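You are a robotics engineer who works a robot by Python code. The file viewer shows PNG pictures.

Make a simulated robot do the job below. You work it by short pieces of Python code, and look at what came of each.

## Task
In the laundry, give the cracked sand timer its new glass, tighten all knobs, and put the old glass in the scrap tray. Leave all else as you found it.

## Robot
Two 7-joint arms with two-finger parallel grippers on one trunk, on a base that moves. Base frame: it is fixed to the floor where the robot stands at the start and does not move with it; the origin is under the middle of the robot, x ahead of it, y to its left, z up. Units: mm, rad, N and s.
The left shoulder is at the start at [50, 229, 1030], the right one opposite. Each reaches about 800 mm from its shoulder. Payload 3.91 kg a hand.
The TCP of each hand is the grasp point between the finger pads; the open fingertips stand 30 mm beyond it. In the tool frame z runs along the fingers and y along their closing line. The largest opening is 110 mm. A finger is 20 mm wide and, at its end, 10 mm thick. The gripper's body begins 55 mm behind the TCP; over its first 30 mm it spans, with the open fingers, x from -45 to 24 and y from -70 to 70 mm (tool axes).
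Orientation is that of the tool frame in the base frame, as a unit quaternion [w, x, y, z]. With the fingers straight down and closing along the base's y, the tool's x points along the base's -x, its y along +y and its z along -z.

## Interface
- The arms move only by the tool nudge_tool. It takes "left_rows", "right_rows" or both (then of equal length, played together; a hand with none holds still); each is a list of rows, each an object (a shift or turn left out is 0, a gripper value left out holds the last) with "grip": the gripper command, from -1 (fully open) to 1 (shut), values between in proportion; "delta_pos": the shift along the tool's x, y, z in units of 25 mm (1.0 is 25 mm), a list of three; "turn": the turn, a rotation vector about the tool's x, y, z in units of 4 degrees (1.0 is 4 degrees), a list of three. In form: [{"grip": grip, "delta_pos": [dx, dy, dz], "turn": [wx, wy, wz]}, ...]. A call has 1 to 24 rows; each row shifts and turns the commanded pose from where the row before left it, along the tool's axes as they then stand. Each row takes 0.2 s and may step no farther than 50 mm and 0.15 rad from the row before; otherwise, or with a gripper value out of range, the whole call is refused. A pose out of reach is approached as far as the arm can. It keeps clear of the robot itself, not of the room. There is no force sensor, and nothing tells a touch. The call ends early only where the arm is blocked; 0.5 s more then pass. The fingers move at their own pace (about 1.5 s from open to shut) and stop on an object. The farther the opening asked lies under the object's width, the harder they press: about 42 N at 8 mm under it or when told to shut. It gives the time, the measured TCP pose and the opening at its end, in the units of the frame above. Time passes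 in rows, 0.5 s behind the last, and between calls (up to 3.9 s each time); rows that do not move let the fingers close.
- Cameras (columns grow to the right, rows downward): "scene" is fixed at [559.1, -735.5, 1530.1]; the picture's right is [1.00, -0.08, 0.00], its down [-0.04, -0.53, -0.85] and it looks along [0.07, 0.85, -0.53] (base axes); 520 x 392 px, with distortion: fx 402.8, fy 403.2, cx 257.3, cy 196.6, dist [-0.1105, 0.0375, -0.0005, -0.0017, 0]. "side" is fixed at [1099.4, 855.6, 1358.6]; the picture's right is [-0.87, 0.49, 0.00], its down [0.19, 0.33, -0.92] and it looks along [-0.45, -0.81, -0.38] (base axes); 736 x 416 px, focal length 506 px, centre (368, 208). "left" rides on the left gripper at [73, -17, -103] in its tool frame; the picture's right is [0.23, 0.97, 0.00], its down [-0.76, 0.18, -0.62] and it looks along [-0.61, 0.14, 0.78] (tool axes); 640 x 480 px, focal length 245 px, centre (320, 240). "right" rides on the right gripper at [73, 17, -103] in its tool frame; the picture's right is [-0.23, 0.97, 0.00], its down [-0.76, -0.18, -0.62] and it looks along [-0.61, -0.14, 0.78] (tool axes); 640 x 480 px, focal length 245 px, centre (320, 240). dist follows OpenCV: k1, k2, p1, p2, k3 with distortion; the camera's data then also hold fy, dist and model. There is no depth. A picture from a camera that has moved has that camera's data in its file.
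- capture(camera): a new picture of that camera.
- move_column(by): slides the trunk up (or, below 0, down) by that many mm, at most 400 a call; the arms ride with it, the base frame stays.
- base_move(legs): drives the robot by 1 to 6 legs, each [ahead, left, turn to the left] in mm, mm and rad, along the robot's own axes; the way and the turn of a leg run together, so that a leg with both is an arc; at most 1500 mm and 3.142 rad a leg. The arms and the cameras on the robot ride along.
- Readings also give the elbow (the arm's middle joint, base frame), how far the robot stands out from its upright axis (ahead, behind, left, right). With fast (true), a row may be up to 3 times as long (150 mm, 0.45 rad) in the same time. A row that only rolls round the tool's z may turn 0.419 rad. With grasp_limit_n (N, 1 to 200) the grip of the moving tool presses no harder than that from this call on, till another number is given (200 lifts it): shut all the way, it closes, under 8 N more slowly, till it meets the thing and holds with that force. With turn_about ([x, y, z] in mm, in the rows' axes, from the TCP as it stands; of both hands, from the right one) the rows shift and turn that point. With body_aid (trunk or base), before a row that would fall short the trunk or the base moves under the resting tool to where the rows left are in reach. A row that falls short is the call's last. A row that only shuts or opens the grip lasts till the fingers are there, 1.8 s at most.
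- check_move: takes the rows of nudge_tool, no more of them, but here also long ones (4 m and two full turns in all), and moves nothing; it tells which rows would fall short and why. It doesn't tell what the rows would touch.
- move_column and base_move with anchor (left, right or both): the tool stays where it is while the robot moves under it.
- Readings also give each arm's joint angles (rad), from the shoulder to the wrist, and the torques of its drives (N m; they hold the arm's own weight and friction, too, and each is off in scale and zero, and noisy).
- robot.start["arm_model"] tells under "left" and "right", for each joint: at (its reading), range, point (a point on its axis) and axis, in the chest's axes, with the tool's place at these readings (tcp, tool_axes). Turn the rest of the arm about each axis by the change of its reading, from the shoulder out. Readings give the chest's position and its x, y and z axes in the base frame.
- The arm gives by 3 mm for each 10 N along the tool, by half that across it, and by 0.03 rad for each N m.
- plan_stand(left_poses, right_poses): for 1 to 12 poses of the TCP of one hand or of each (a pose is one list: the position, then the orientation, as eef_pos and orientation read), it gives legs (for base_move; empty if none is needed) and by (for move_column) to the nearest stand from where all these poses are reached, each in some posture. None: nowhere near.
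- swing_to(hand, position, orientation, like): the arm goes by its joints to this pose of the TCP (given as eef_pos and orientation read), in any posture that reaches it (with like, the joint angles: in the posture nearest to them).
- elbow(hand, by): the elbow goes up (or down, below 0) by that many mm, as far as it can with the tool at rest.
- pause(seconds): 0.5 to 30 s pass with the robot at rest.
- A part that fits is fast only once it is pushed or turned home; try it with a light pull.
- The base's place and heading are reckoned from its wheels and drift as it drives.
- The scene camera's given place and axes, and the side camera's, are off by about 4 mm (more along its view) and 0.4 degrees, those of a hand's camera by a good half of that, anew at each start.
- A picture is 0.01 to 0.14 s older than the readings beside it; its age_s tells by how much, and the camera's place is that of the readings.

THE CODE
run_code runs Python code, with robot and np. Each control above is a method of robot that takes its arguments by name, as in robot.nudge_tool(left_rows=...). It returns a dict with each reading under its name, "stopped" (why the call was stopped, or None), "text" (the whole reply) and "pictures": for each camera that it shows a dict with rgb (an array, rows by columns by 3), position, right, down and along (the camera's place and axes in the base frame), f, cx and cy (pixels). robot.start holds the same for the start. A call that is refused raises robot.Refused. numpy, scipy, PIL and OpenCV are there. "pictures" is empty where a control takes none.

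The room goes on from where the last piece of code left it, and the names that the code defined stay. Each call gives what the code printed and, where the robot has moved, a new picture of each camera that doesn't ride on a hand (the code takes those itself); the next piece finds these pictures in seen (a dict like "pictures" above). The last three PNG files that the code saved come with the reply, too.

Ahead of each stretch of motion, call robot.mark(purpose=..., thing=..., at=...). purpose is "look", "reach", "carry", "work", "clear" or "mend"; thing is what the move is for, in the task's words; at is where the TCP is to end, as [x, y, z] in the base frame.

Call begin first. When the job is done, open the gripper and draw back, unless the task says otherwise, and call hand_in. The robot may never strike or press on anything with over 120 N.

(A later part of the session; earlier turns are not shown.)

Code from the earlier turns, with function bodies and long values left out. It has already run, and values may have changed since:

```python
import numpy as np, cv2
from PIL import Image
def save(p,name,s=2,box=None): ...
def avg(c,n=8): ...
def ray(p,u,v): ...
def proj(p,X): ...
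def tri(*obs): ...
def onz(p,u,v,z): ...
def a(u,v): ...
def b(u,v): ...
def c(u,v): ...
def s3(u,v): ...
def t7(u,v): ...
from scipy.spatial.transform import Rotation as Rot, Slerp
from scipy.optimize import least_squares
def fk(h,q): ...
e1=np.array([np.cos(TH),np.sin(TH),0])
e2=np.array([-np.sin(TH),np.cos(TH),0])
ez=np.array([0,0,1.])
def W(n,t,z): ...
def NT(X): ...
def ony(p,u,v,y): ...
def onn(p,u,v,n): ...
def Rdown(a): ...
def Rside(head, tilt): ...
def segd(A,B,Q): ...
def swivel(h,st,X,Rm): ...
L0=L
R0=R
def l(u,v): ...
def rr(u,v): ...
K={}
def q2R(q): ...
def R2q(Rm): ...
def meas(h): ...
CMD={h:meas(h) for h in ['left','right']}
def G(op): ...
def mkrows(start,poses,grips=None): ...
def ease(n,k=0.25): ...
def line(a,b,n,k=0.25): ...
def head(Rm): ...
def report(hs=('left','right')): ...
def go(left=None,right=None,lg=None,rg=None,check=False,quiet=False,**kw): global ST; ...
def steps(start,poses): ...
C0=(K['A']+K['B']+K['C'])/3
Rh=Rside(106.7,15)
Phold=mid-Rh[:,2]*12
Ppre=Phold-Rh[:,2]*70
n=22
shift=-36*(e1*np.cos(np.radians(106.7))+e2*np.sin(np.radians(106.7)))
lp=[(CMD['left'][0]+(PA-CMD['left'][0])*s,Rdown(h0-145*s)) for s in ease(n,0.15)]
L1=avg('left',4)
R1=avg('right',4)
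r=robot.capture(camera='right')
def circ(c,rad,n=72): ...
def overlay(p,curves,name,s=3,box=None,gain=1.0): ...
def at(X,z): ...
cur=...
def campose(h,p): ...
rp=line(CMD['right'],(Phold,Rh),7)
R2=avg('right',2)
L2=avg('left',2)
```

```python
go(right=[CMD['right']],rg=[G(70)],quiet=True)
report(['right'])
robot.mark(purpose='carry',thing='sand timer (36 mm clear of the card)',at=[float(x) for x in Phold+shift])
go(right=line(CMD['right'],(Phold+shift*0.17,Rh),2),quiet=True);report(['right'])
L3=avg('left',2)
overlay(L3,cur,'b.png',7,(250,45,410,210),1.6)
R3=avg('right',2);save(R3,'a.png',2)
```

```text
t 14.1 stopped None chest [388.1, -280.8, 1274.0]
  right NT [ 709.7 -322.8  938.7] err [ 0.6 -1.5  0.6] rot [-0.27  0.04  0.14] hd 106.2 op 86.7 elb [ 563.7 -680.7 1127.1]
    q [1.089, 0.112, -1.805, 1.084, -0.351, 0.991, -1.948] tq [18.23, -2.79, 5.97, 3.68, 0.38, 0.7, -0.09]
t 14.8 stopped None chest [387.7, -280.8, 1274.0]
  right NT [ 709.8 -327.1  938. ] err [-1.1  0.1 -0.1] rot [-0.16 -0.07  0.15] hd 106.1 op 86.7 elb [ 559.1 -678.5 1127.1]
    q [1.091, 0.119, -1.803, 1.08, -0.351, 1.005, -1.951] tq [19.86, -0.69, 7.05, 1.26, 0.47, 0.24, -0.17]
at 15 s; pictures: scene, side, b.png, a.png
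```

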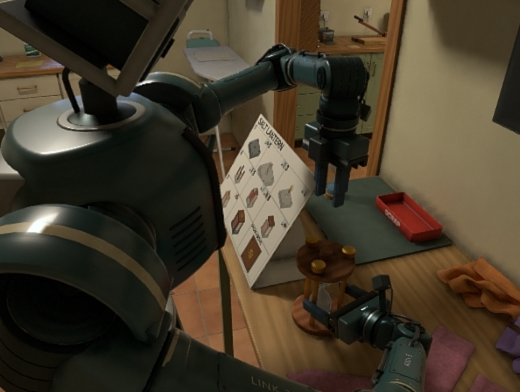

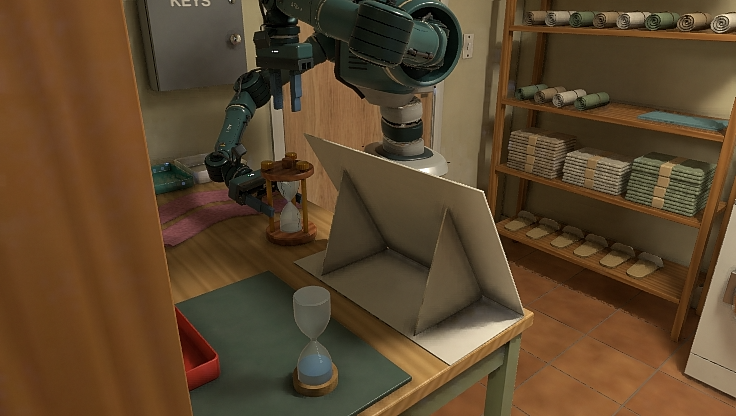

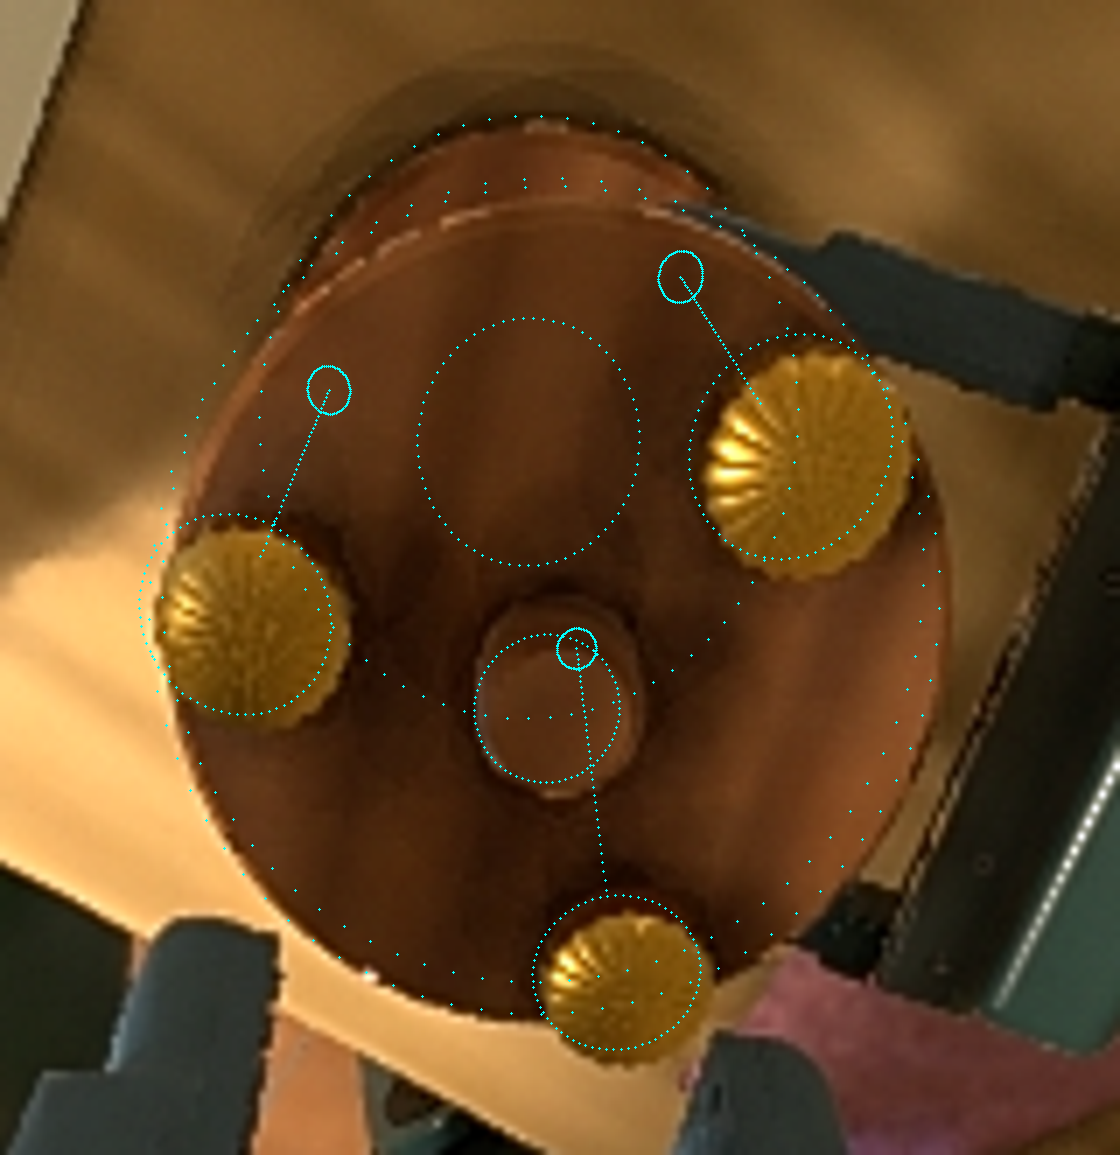

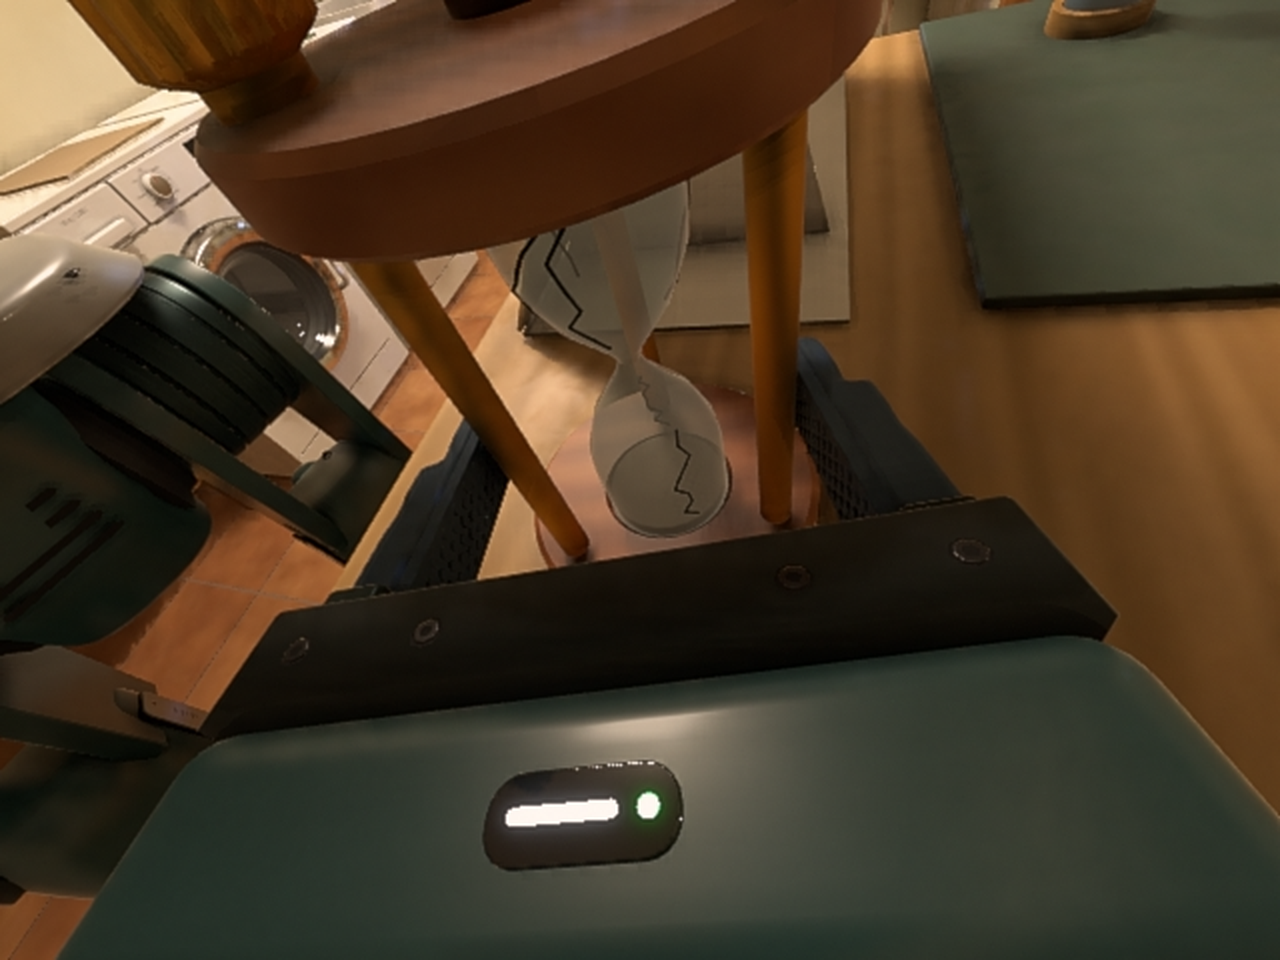

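```python
n=12
rp=line(CMD['right'],(Phold+shift,Rh),6);rp+= [rp[-1]]*(n-6)
PA=K['A']+shift;PA[2]=1092
lp=[(CMD['left'][0]+(PA-CMD['left'][0])*s,Rdown(18-80*s)) for s in ease(n,0.15)]
print(steps(CMD['left'],lp))
go(lp,rp)
L4=avg('left',4);R4=avg('right',2)
def model(C,ang,z0=0,rad=43.8):
    ks={k:at(C+rad*(e1*np.cos(np.radians(ang+d))+e2*np.sin(np.radians(ang+d))),1037) for k,d in [('A',0),('B',-120),('C',120)]}
    cu=[circ(at(C,1020+z0),58),circ(at(C,1041+z0),11)]+[circ(at(x,1037+z0),13) for x in ks.values()]
    return ks,cu
ks,cu=model(C0+shift,106.8)
overlay(L4,cu,'a.png',4,(190,0,490,290),1.5)
save(R4,'b.png',2)
```

```text
(np.float64(8.131416837782353), np.float64(0.1290181787921887))
t 17.6 stopped None chest [389.0, -280.3, 1272.7]
  left NT [ 697.1 -283.3 1090.6] err [ 0.1 -1.6 -1.4] rot [ 0.01 -0.26  0.49] hd -62.5 op 36.5 elb [ 708.5   15.5 1261.5]
    q [1.491, 0.911, -1.457, 2.278, 1.566, -1.646, -2.569] tq [9.6, -0.74, 4.52, 0.21, -0.16, 0.01, 0.01]
  right NT [ 718.9 -357.   938.8] err [-0.5 -1.3  0.7] rot [-0.04 -0.17  0.16] hd 106.1 op 86.7 elb [ 557.7 -694.3 1125.7]
    q [1.096, 0.159, -1.791, 1.051, -0.354, 1.072, -1.967] tq [19.81, -1.28, 6.94, 1.0, 0.57, 0.19, -0.1]
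at 18 s; pictures: scene, side, a.png, b.png
```

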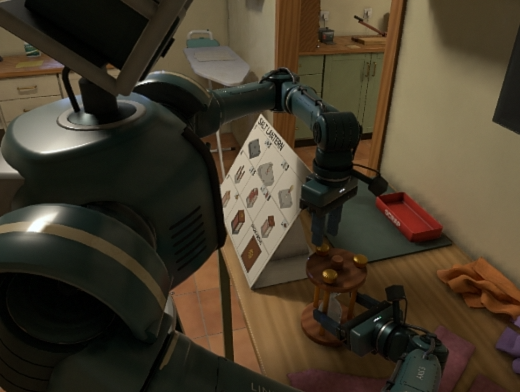

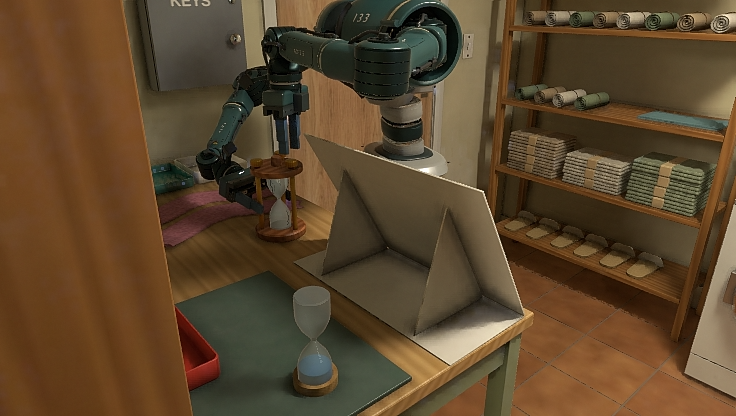

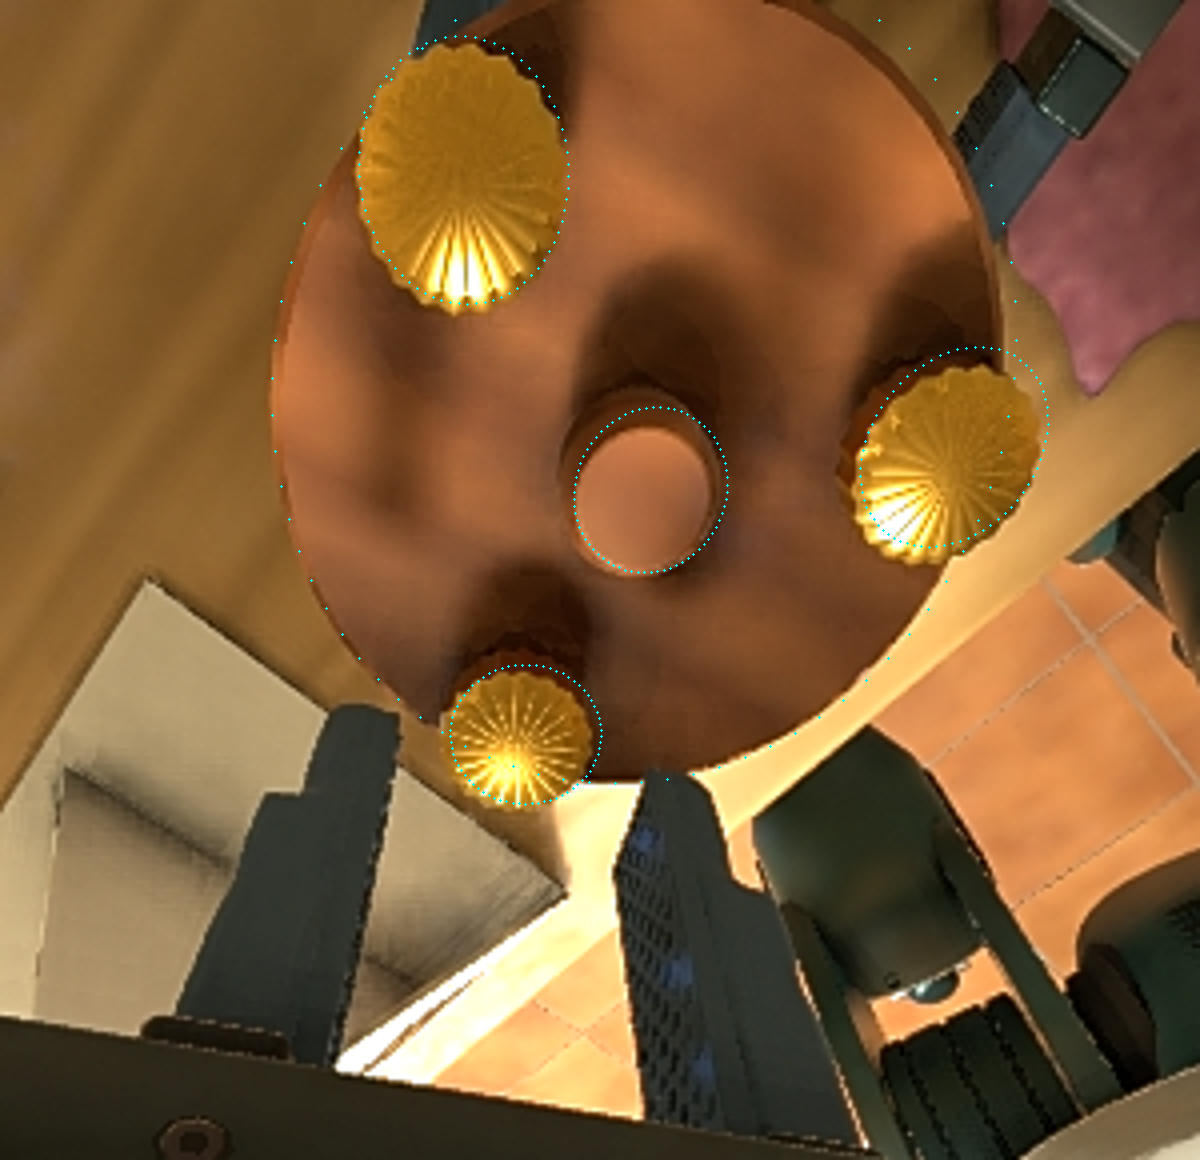

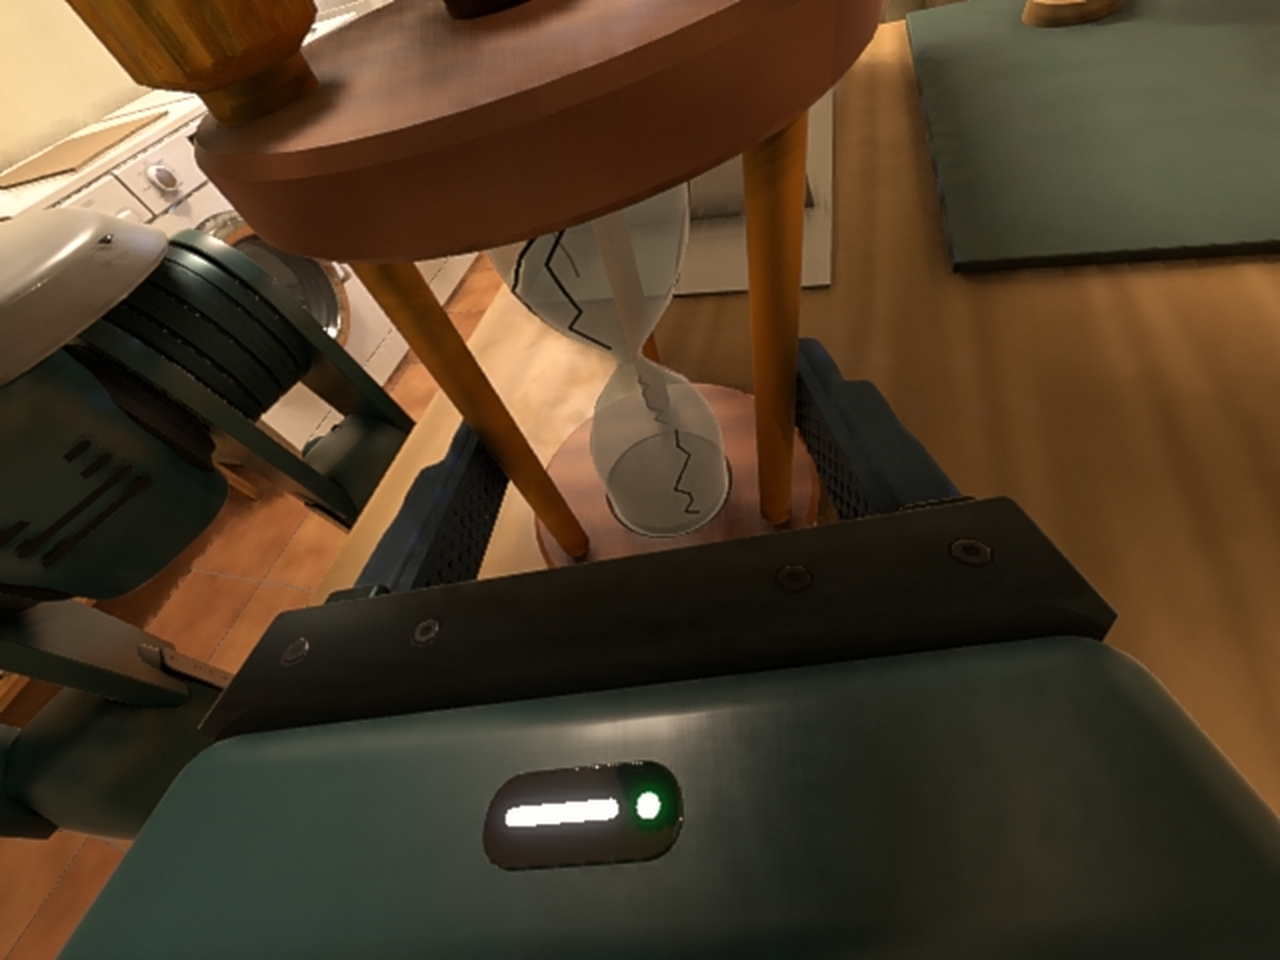

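```python
def toolcam(h,rgb,dp=np.zeros(3),dr=np.zeros(3)):
    sg=1 if h=='left' else -1
    al=np.array([-0.6066,0.1404*sg,0.7825]);ri=np.array([0.2257*sg,0.9742,0.]);al/=np.linalg.norm(al);ri-=al*(ri@al);ri/=np.linalg.norm(ri);dn=np.cross(al,ri)
    Q=Rot.from_rotvec(dr).as_matrix()
    return dict(rgb=rgb,position=np.array([73,-17*sg,-103.])+dp,right=Q@ri,down=Q@dn,along=Q@al,f=245.,cx=320.,cy=240.)
for p in [L0,L1,L4]: pass
print([ (campose('left',L4)) ])
def fingers(op):
    cu=[]
    for s in (-1,1):
        y=s*op/2
        for x in (-10,10): cu.append(np.array([[x,y,z] for z in np.arange(-40,30.1,1.5)]))
        cu.append(np.array([[x,y,30] for x in np.arange(-10,10.1,1)]))
        cu.append(np.array([[10,y+s*d,30] for d in np.arange(0,10.1,1)]))
    return cu
overlay(toolcam('left',L4['rgb']),fingers(36.5),'a.png',7,(220,160,420,300),2)
overlay(toolcam('left',L0['rgb']),fingers(110.1),'b.png',9,(140,150,250,270),2)
overlay(toolcam('left',L0['rgb']),fingers(110.1),'c.png',9,(385,190,495,310),2)
```

```text
[(array([  71.82,  -18.71, -102.82]), array([0.2296, 0.9733, 0.001 ]), array([-0.6056,  0.1421,  0.783 ]))]
at 18 s; pictures: a.png, b.png, c.png
```

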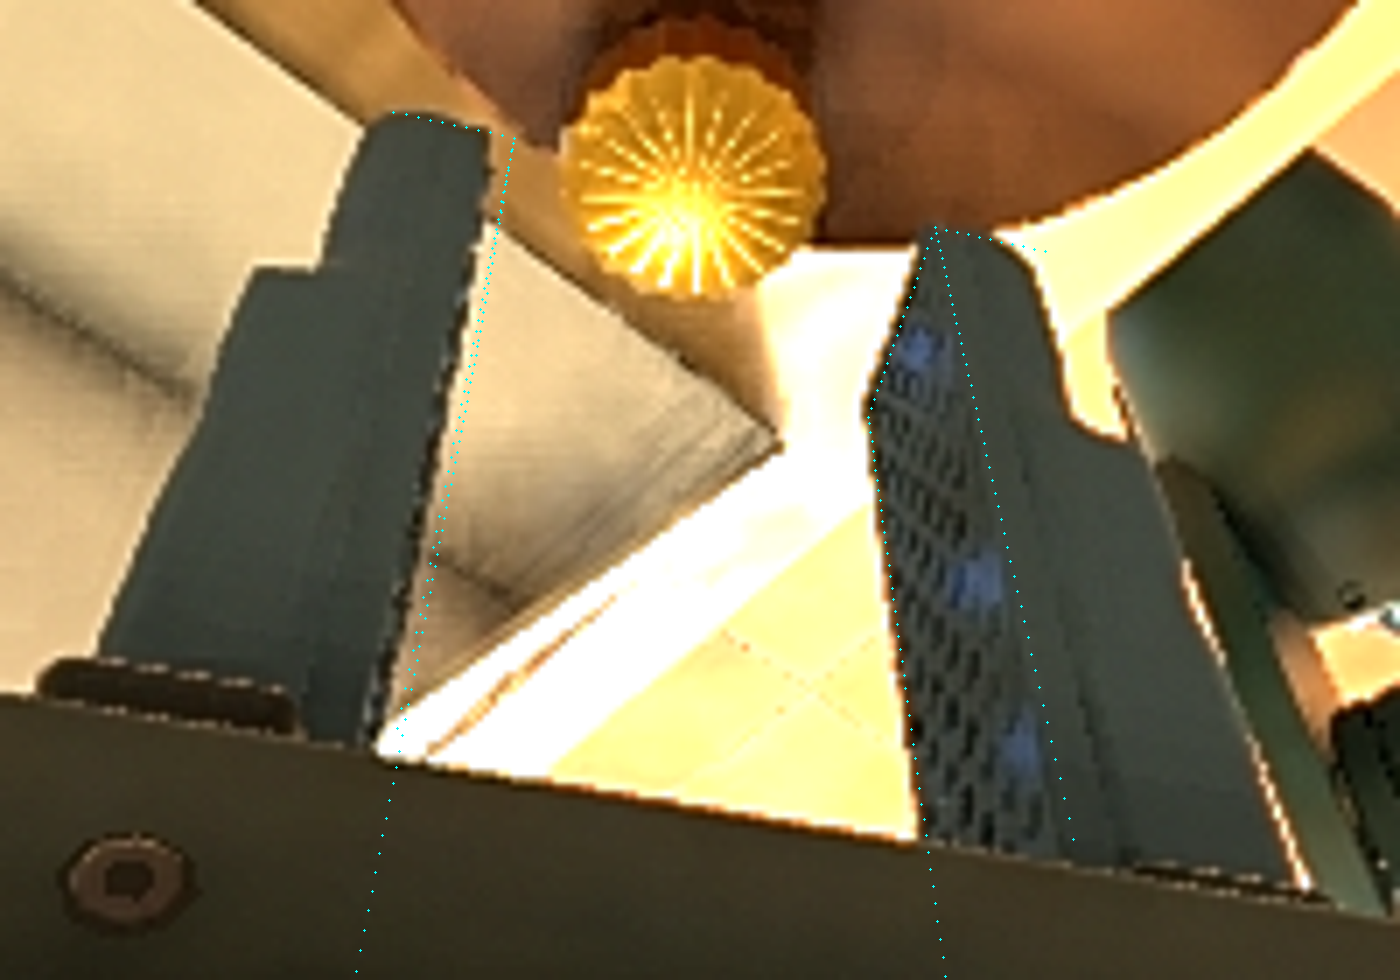

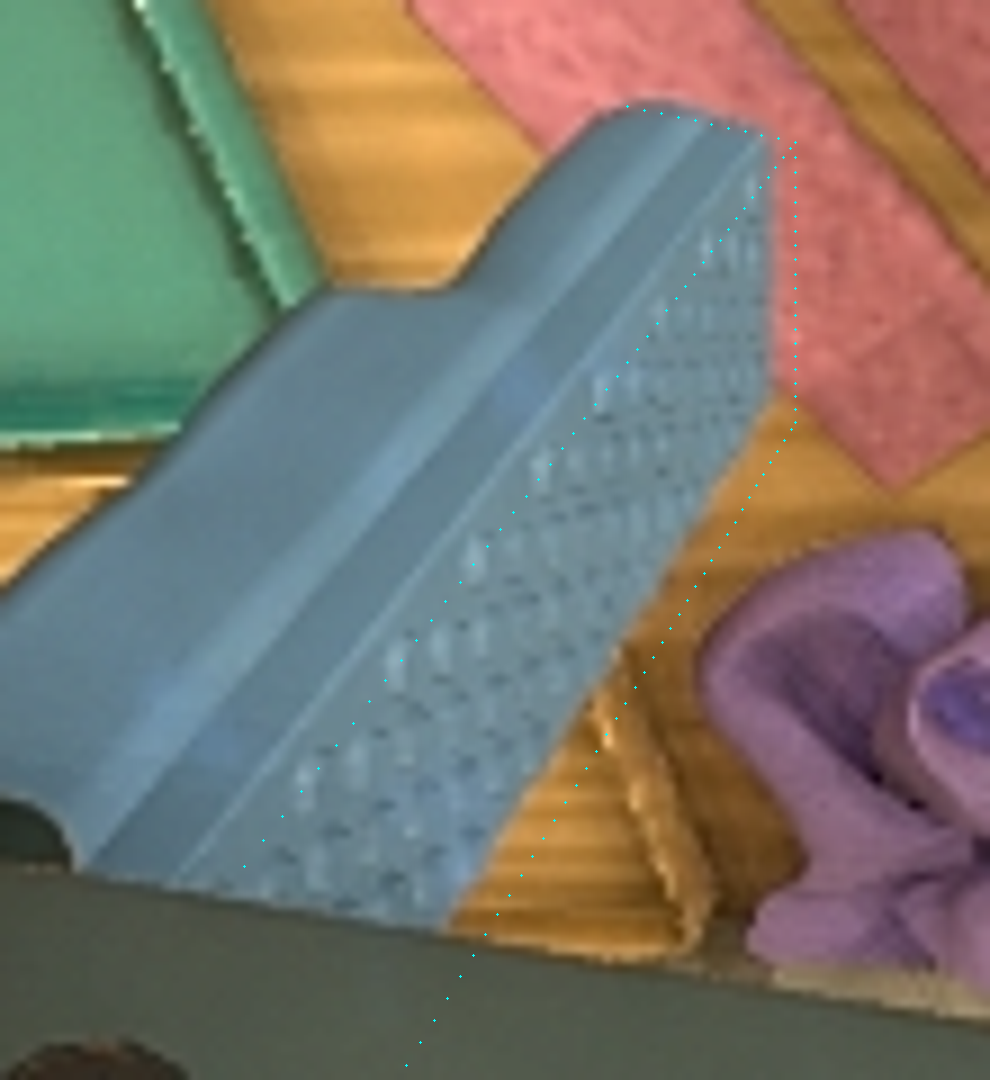

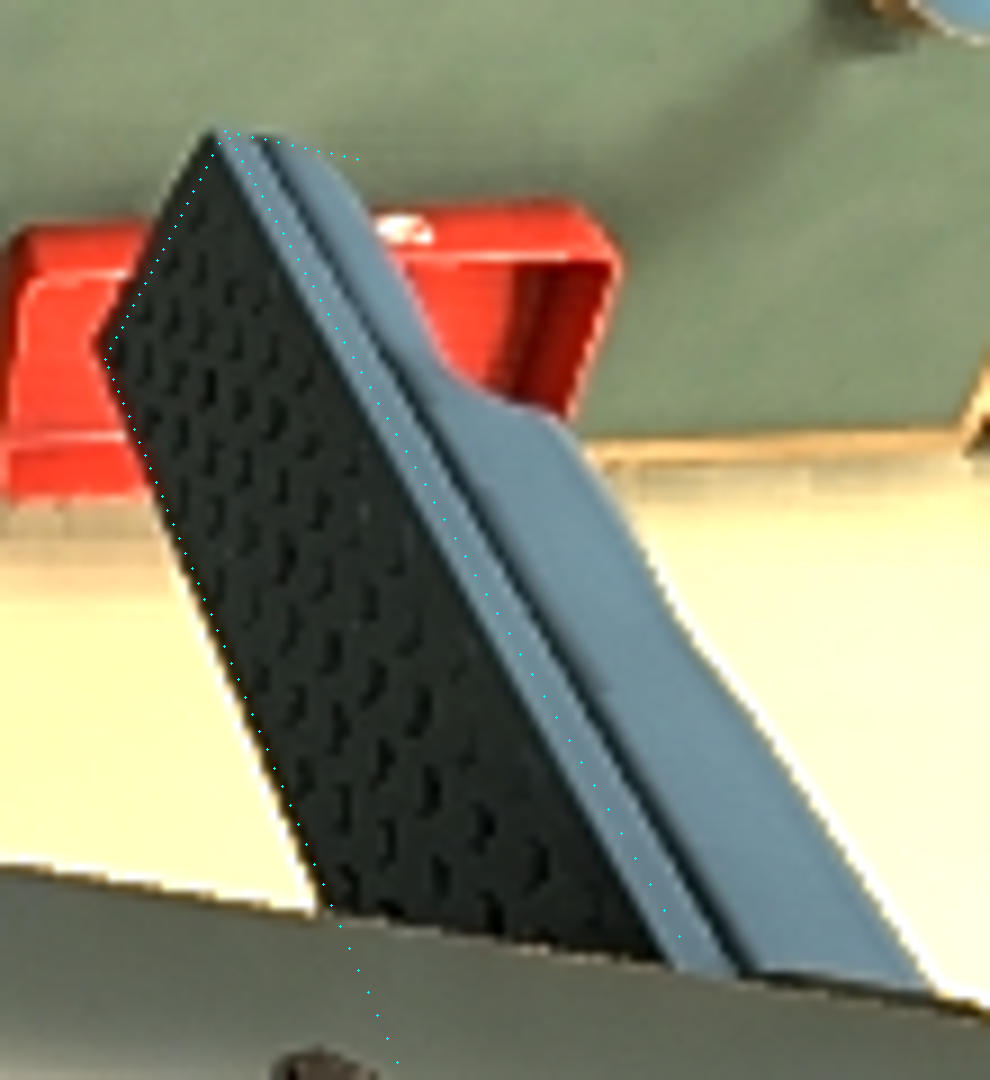

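```python
def px(box,s,u,v):return np.array([box[0]+u/s,box[1]+v/s])
FP=[(36.5,-1,1,px((220,160),7,491,130)),(36.5,1,1,px((220,160),7,922,228)),(36.5,1,-1,px((220,160),7,863,403)),
(110.1,-1,1,px((140,150),9,769,133)),(110.1,-1,-1,px((140,150),9,775,398)),(110.1,1,1,px((385,190),9,214,127)),(110.1,1,-1,px((385,190),9,96,345))]
FE=[(36.5,1,-1,px((220,160),7,916,838)),(110.1,-1,-1,px((140,150),9,442,930)),(110.1,-1,1,px((140,150),9,172,880)),(110.1,1,-1,px((385,190),9,316,912)),(110.1,1,1,px((385,190),9,672,968))]
def resF(x):
    cam=toolcam('left',None,x[:3],x[3:6]);o=[]
    for op,s,sx,uv in FP:o+=list((proj(cam,[sx*(10+x[6]),s*(op/2+x[7]),30+x[8]])[0]-uv)/0.4)
    for op,s,sx,uv in FE:
        a_,b_=proj(cam,[[sx*(10+x[6]),s*(op/2+x[7]),z] for z in (30,-30)]);d=(b_-a_)/np.linalg.norm(b_-a_);o.append(((uv-a_)[0]*d[1]-(uv-a_)[1]*d[0])/0.4)
    return np.r_[o,x[:3]/2,x[3:6]/0.004,x[6]/.5,x[7]/.5,x[8]/.5]
f=least_squares(resF,np.zeros(9));print(f.x.round(4),f.fun.round(1))
CAL={'left':(f.x[:3],f.x[3:6]),'right':(np.zeros(3),np.zeros(3))}
def wcam(h,rgb,pose):
    c=toolcam(h,rgb,*CAL[h]);p,Rm=pose
    return dict(c,position=p+Rm@c['position'],right=Rm@c['right'],down=Rm@c['down'],along=Rm@c['along'])
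def pose_from_pic(h,p):
    c=toolcam(h,None);A=np.stack([p['right'],p['down'],p['along']],1);B=np.stack([c['right'],c['down'],c['along']],1)
    U,_,Vt=np.linalg.svd(A@B.T);Rm=U@Vt;return p['position']-Rm@c['position'],Rm
def fix(h,p):return wcam(h,p['rgb'],pose_from_pic(h,p))
for i in range(3):
    p=robot.capture(camera='left')['pictures']['left'];pp=pose_from_pic('left',p);print(NT(pp[0]),head(pp[1]),pp[1][:,2])
# knob centres (rim ellipse centres / apex)
def l4(u,v):return (fix('left',L4),190+u/4,v/4)
def l1(u,v):return (fix('left',L1),250+u/7,45+v/7)
def l0(u,v):return (fix('left',L0),295+u/10,55+v/10)
for nm,x,y in [('A',l0(708,482),l1(226,612)),('B',l0(414,832),l1(783,447)),('C',l0(277,398),l1(612,975)),('H',l0(468,578),l1(541,710))]:
    X,e=tri(x,y);print(nm,NT(X),e)
for z in (1034,1037,1040):
    Q={k:onz(*l4(*uv),z) for k,uv in [('A',(517,742)),('B',(462,178)),('C',(946,464))]}
    print(z,[NT(x) for x in Q.values()],[round(np.linalg.norm(Q[i]-Q[j])/3**.5,2) for i,j in ['AB','BC','CA']],NT(onz(*l4(644,500),z+4)))
```

```text
[ 2.4320e-01  1.6251e+00 -8.8020e-01  3.2000e-03 -2.3000e-03 -1.0000e-03
 -3.3430e-01  5.5520e-01  5.5000e-02] [ 0.7  0.1  0.9 -1.6 -0.7  1.1  0.4 -0.4 -0.6  1.  -1.1 -0.  -0.3  0.4
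  0.2  1.1 -0.7 -1.9  0.6  0.1  0.8 -0.4  0.8 -0.6 -0.2 -0.7  1.1  0.1]
[ 698.  -281.7 1090.4] -62.25024976602284 [-0.00160918  0.00373566 -0.99999173]
[ 698.  -281.7 1090.4] -62.25024976602284 [-0.00160918  0.00373566 -0.99999173]
[ 698.  -281.7 1090.4] -62.25024976602284 [-0.00160918  0.00373566 -0.99999173]
A [ 687.1 -246.7 1037.6] [0.0, 0.0]
B [ 742.1 -299.1 1037.9] [0.0, 0.0]
C [ 669.5 -320.9 1037.9] [0.1, 0.1]
H [ 698.9 -289.2 1041.4] [0.4, 0.4]
1034 [array([ 695.3, -279.1, 1034. ]), array([ 751.7, -333.9, 1034. ]), array([ 676.5, -355. , 1034. ])] [np.float64(45.37), np.float64(45.06), np.float64(45.14)] [ 707.8 -322.5 1038. ]
1037 [array([ 696.2, -280.3, 1037. ]), array([ 751.6, -334. , 1037. ]), array([ 677.8, -354.7, 1037. ])] [np.float64(44.55), np.float64(44.28), np.float64(44.27)] [ 708.6 -322.9 1041. ]
1040 [array([ 697.2, -281.4, 1040. ]), array([ 751.5, -334.1, 1040. ]), array([ 679.1, -354.4, 1040. ])] [np.float64(43.7), np.float64(43.4), np.float64(43.41)] [ 709.2 -323.2 1044. ]
at 18 s; pictures: none, as the robot has not moved
```

```python
KN={'A':W(695.5,-280.7,1055.6),'B':W(750.6,-334.0,1055.6),'C':W(677.2,-354.6,1055.6)}
CC=W(707.8,-323.1,1055.6)
robot.mark(purpose='reach',thing='knob 1',at=[float(x) for x in KN['A']])
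HD=-74
go(line(CMD['left'],(KN['A'],Rdown(HD)),5),lg=[G(34)]*5,quiet=True);report(['left'])
def shot(h='left',n=3):return fix(h,avg(h,n))
def tcam(p,h='left'):return toolcam(h,p['rgb'],*CAL[h])
p=shot();La=p
overlay(tcam(p),[circ([0,0,16],13),circ([0,0,28.5],13),circ([0,0,16],.3)]+fingers(35.5),'a.png',8,(250,180,400,310),1.5)
go([CMD['left']],lg=[G(12)],quiet=True);report(['left'])
p=shot();Lb=p
overlay(tcam(p),[circ([0,0,16],13),circ([0,0,28.5],13),circ([0,0,16],.3)],'b.png',8,(250,180,400,310),1.5)
save(avg('right',2),'c.png',1.5)
```

```text
t 18.9 stopped None chest [388.9, -280.4, 1272.7]
  left NT [ 695.1 -281.8 1054.8] err [-0.4 -1.1 -0.8] rot [-0.1   0.06  0.13] hd -74.1 op 34.3 elb [ 699.1   20.2 1242.3]
    q [1.412, 0.922, -1.511, 2.285, 1.456, -1.581, -2.78] tq [9.52, -0.24, 4.4, 0.9, -0.12, 0.02, 0.1]
t 19.7 stopped None chest [389.0, -280.4, 1272.7]
  left NT [ 695.4 -281.6 1054.8] err [-0.1 -0.9 -0.8] rot [-0.04  0.16  0.03] hd -74.0 op 25.1 elb [ 699.1   20.2 1242.3]
    q [1.412, 0.923, -1.511, 2.285, 1.454, -1.581, -2.78] tq [9.72, 0.26, 4.46, 0.95, 0.05, 0.01, 0.0]
at 20 s; pictures: scene, side, a.png, b.png, c.png
```

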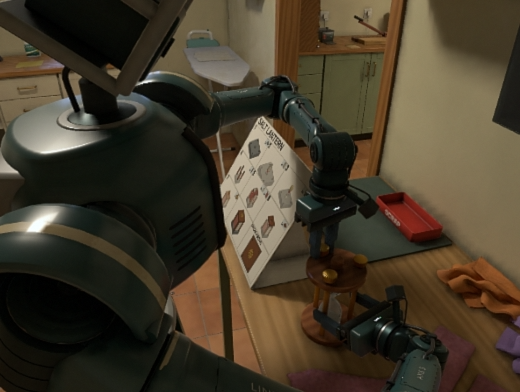

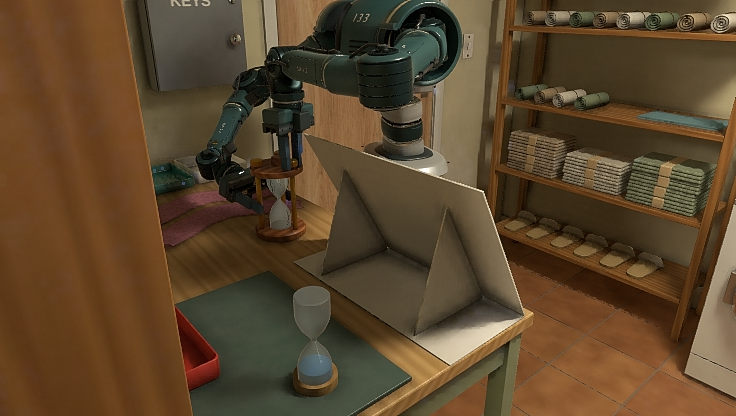

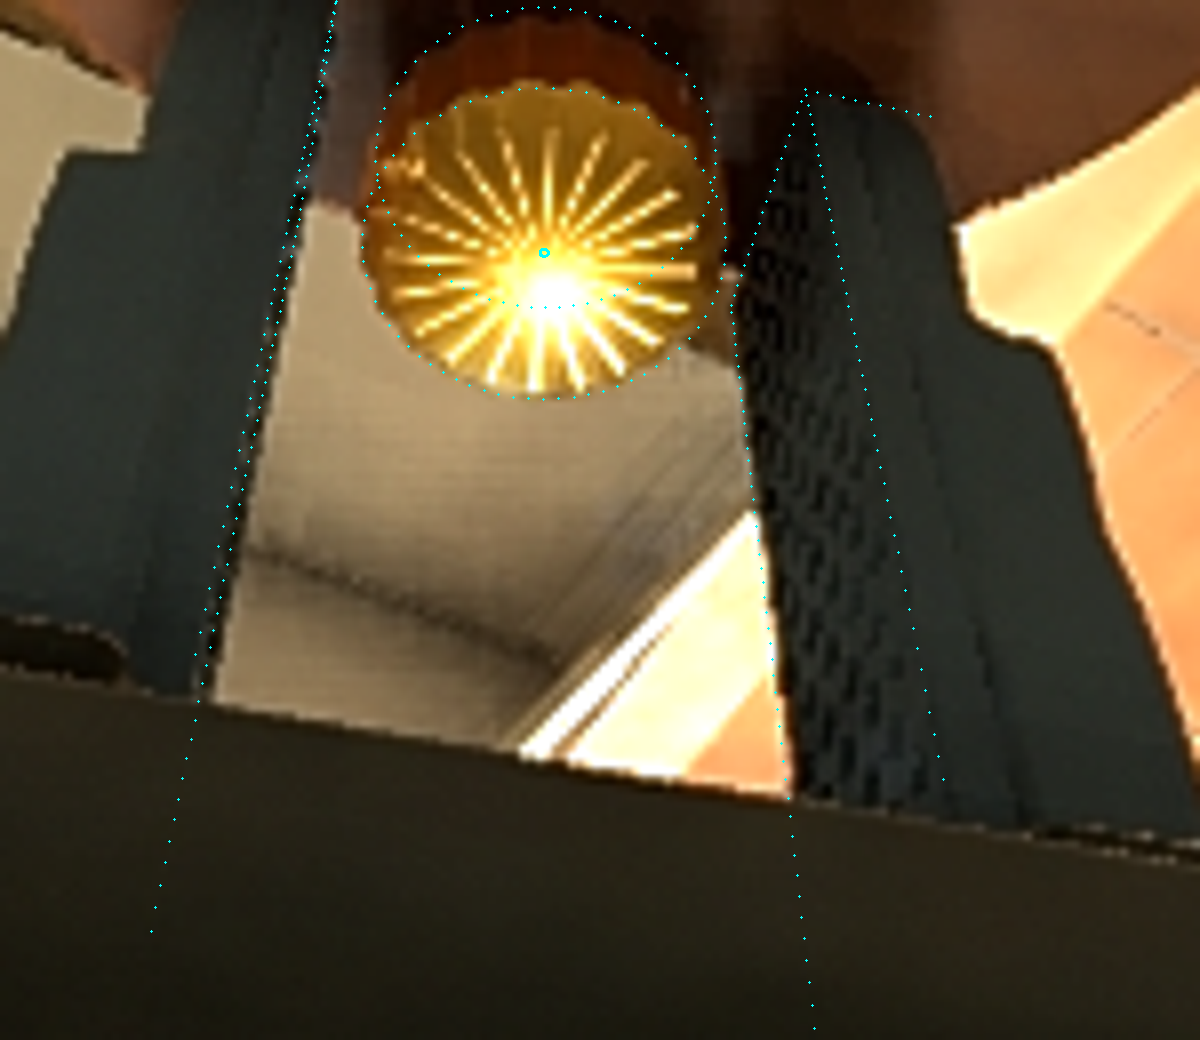

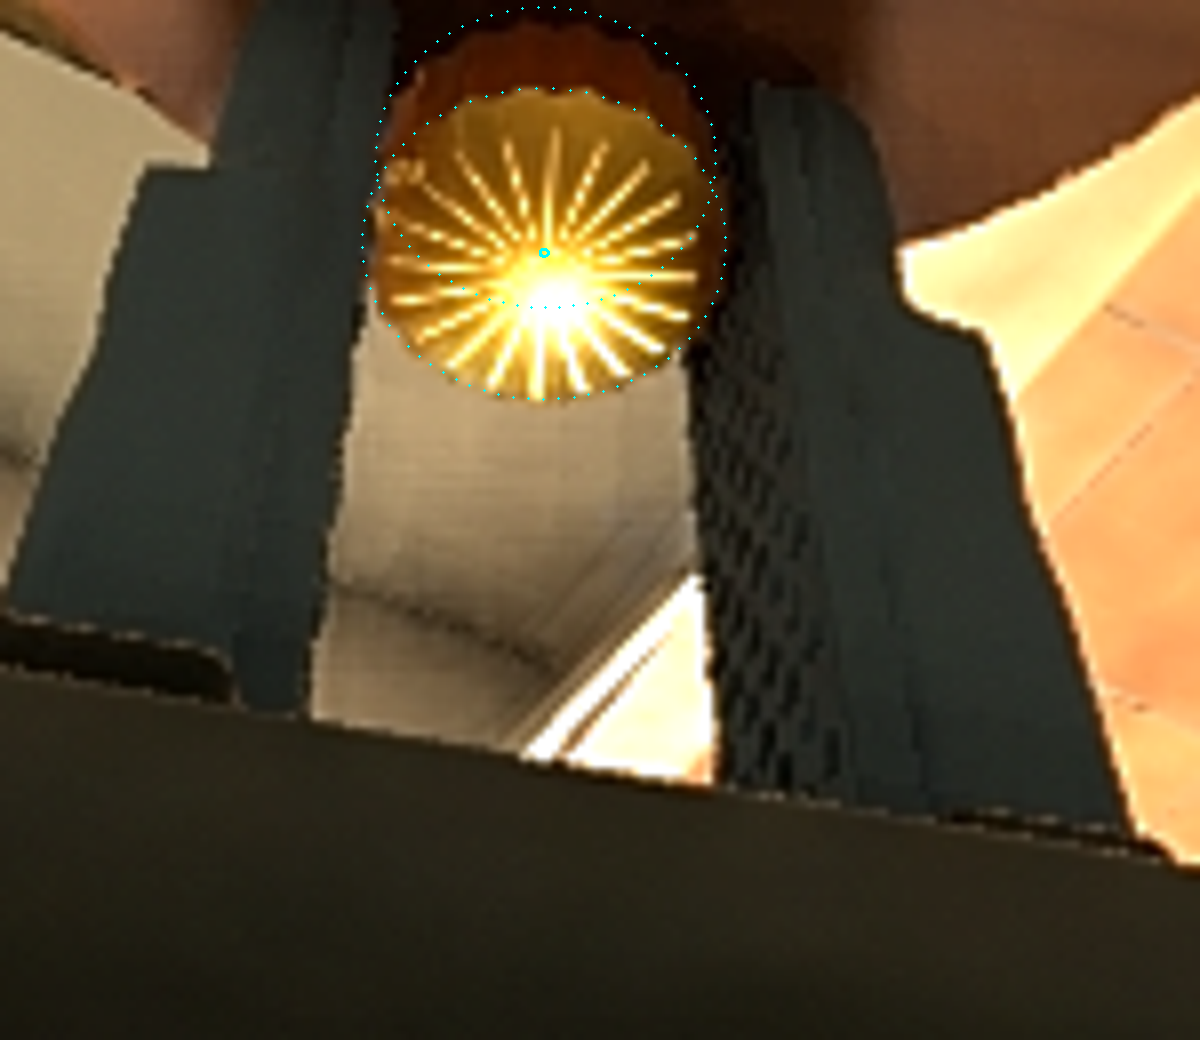

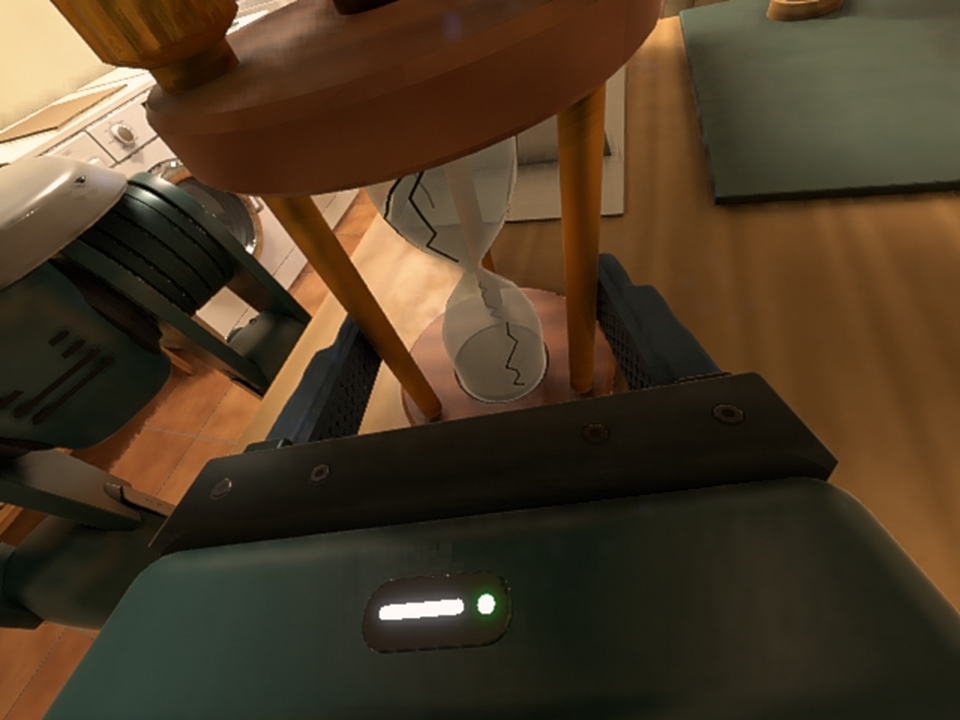

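```python
def roll(h0,h1,p0,p1,step=22.5,k=0.12):
    n=max(2,int(np.ceil(abs(h1-h0)/step*1.12)))
    while True:
        s=ease(n,k)
        if np.diff(np.r_[0,s]).max()*abs(h1-h0)<=23.5: break
        n+=1
    return [(p0+(p1-p0)*x,Rdown(h0+(h1-h0)*x)) for x in s]
robot.mark(purpose='work',thing='knob 1 (unscrew)',at=[float(x) for x in KN['A']])
go([(KN['A'],Rdown(HD+x)) for x in (5,13,22.5)]);HD+=22.5
p=shot()
overlay(tcam(p),[circ([0,0,16],13),circ([0,0,16],.3)],'b.png',8,(250,180,400,310),1.5)
save(avg('right',2),'c.png',1.5)
```

```text
t 20.7 stopped None chest [388.7, -281.2, 1273.0]
  left NT [ 695.3 -281.7 1054.8] err [-0.2 -1.  -0.8] rot [ 0.15  0.07 -0.06] hd -51.4 op 25.1 elb [ 702.7   18.4 1243.7]
    q [1.422, 0.923, -1.518, 2.285, 1.459, -1.578, -2.382] tq [9.38, -0.01, 4.77, 0.86, -0.06, -0.02, 0.08]
  right NT [ 718.9 -357.1  938.8] err [-0.5 -1.4  0.7] rot [-0.09 -0.25  0.13] hd 106.2 op 86.7 elb [ 559.7 -693.6 1127.7]
    q [1.098, 0.161, -1.791, 1.054, -0.353, 1.072, -1.965] tq [19.85, -1.42, 7.63, 0.99, 0.67, 0.3, -0.26]
at 21 s; pictures: scene, side, b.png, c.png
```

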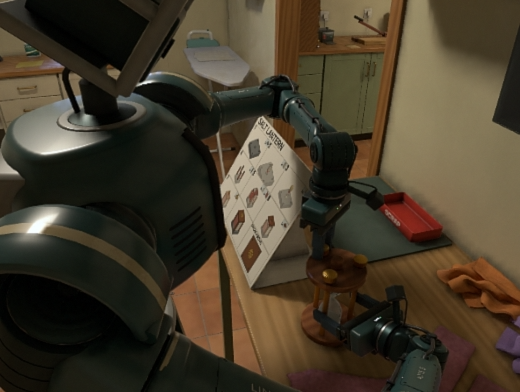

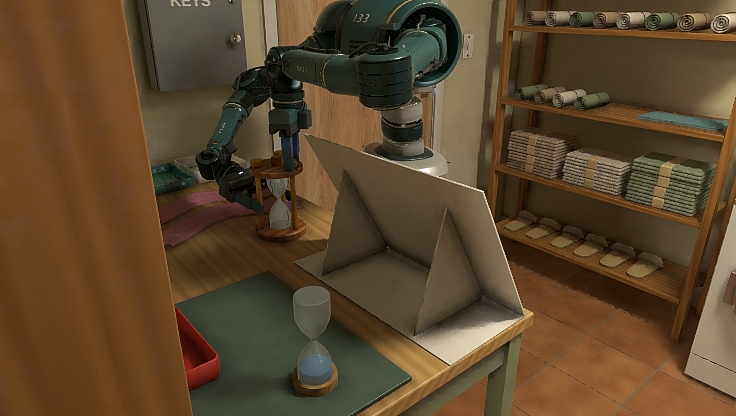

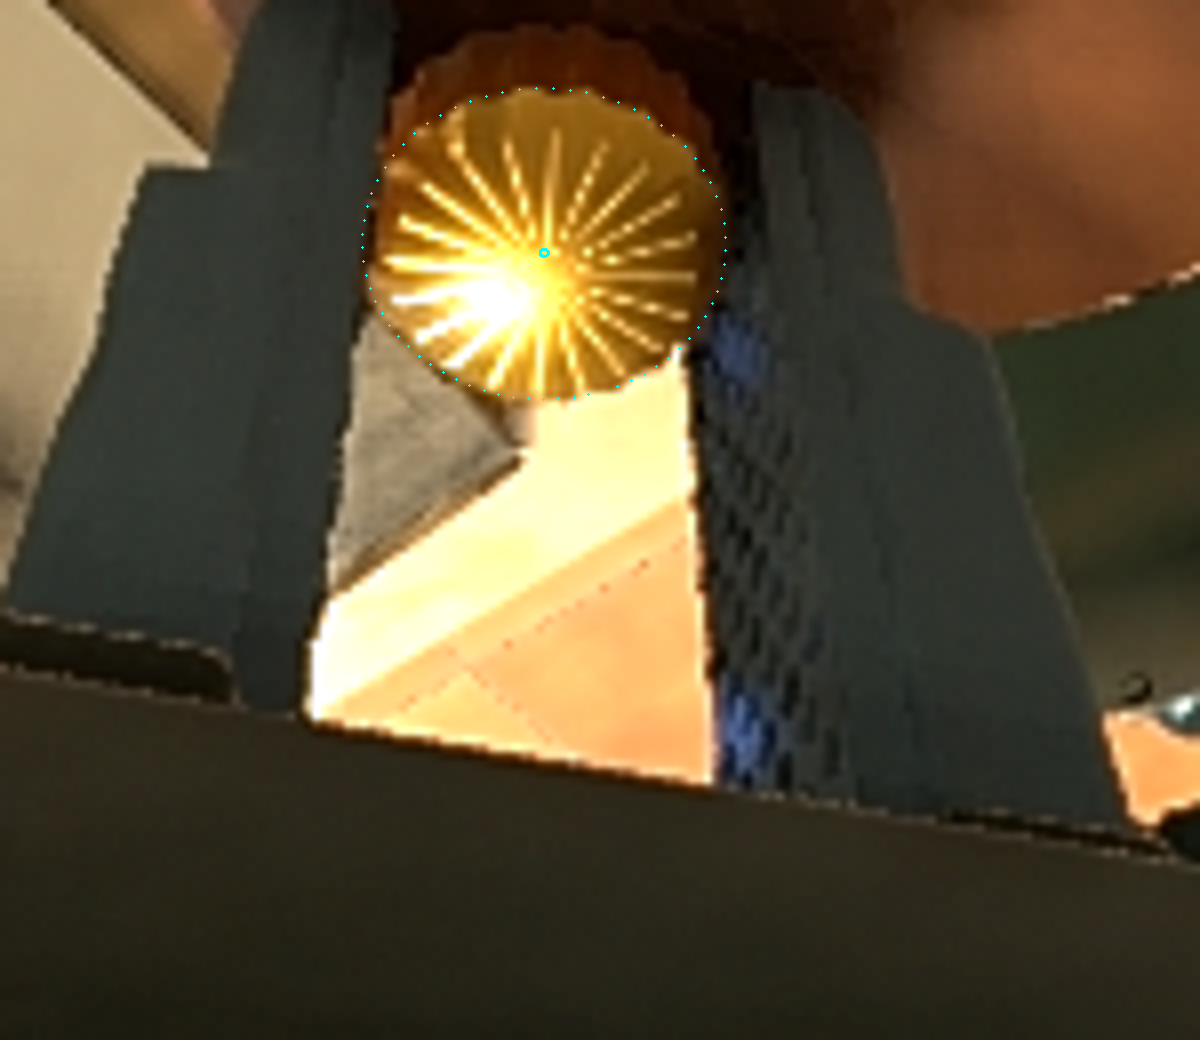

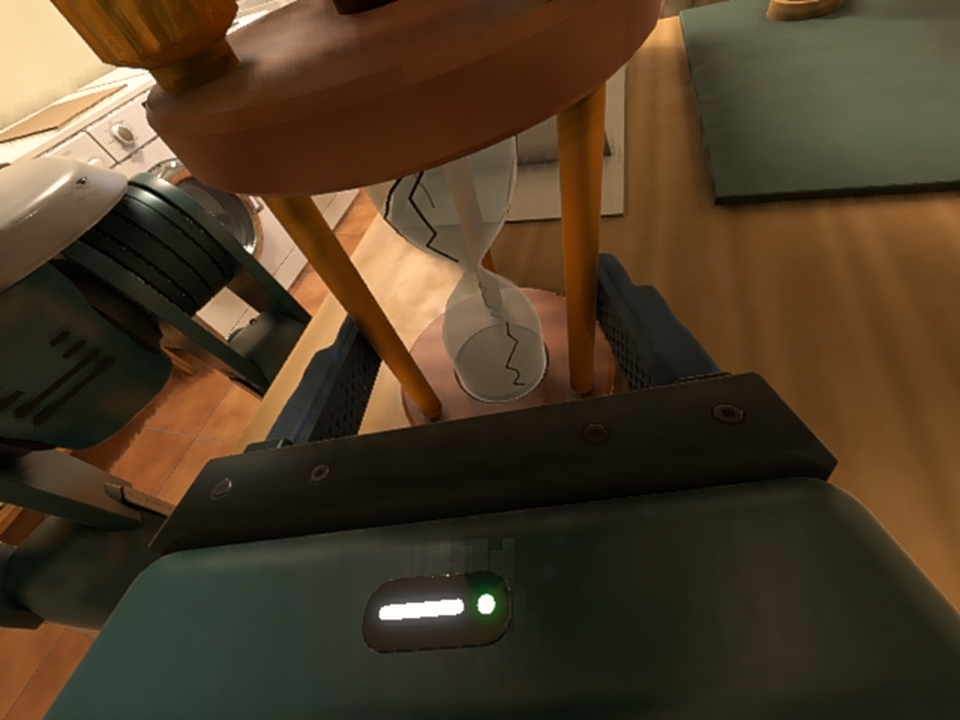

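```python
go(roll(HD,246,KN['A'],KN['A']+ez*1.5));HD=246
p=shot();Lc=p
overlay(tcam(p),[circ([0,0,16],13),circ([0,0,16],.3)],'b.png',4,(180,30,480,310),1.5)
save(avg('right',2),'c.png',1.5)
save(avg('side',4),'a.png',8,(235,100,335,250))
```

```text
t 24.0 stopped None chest [389.0, -280.9, 1272.3]
  left NT [ 696.1 -280.7 1056.8] err [ 0.6  0.  -0.3] rot [ 0.16 -0.02  0.27] hd -114.3 op 25.1 elb [ 699.2   18.2 1216.2]
    q [1.269, 0.908, -1.339, 2.283, 1.426, -1.684, 2.789] tq [9.6, 0.17, 4.67, 0.89, 0.02, 0.19, 0.11]
  right NT [ 719.  -357.2  938.8] err [-0.4 -1.4  0.7] rot [-0.1  -0.03  0.07] hd 106.4 op 86.7 elb [ 563.1 -695.4 1130.2]
    q [1.101, 0.162, -1.791, 1.058, -0.353, 1.072, -1.963] tq [20.13, -1.84, 7.13, 1.19, 0.6, 0.41, -0.16]
at 24 s; pictures: scene, side, b.png, c.png, a.png
```

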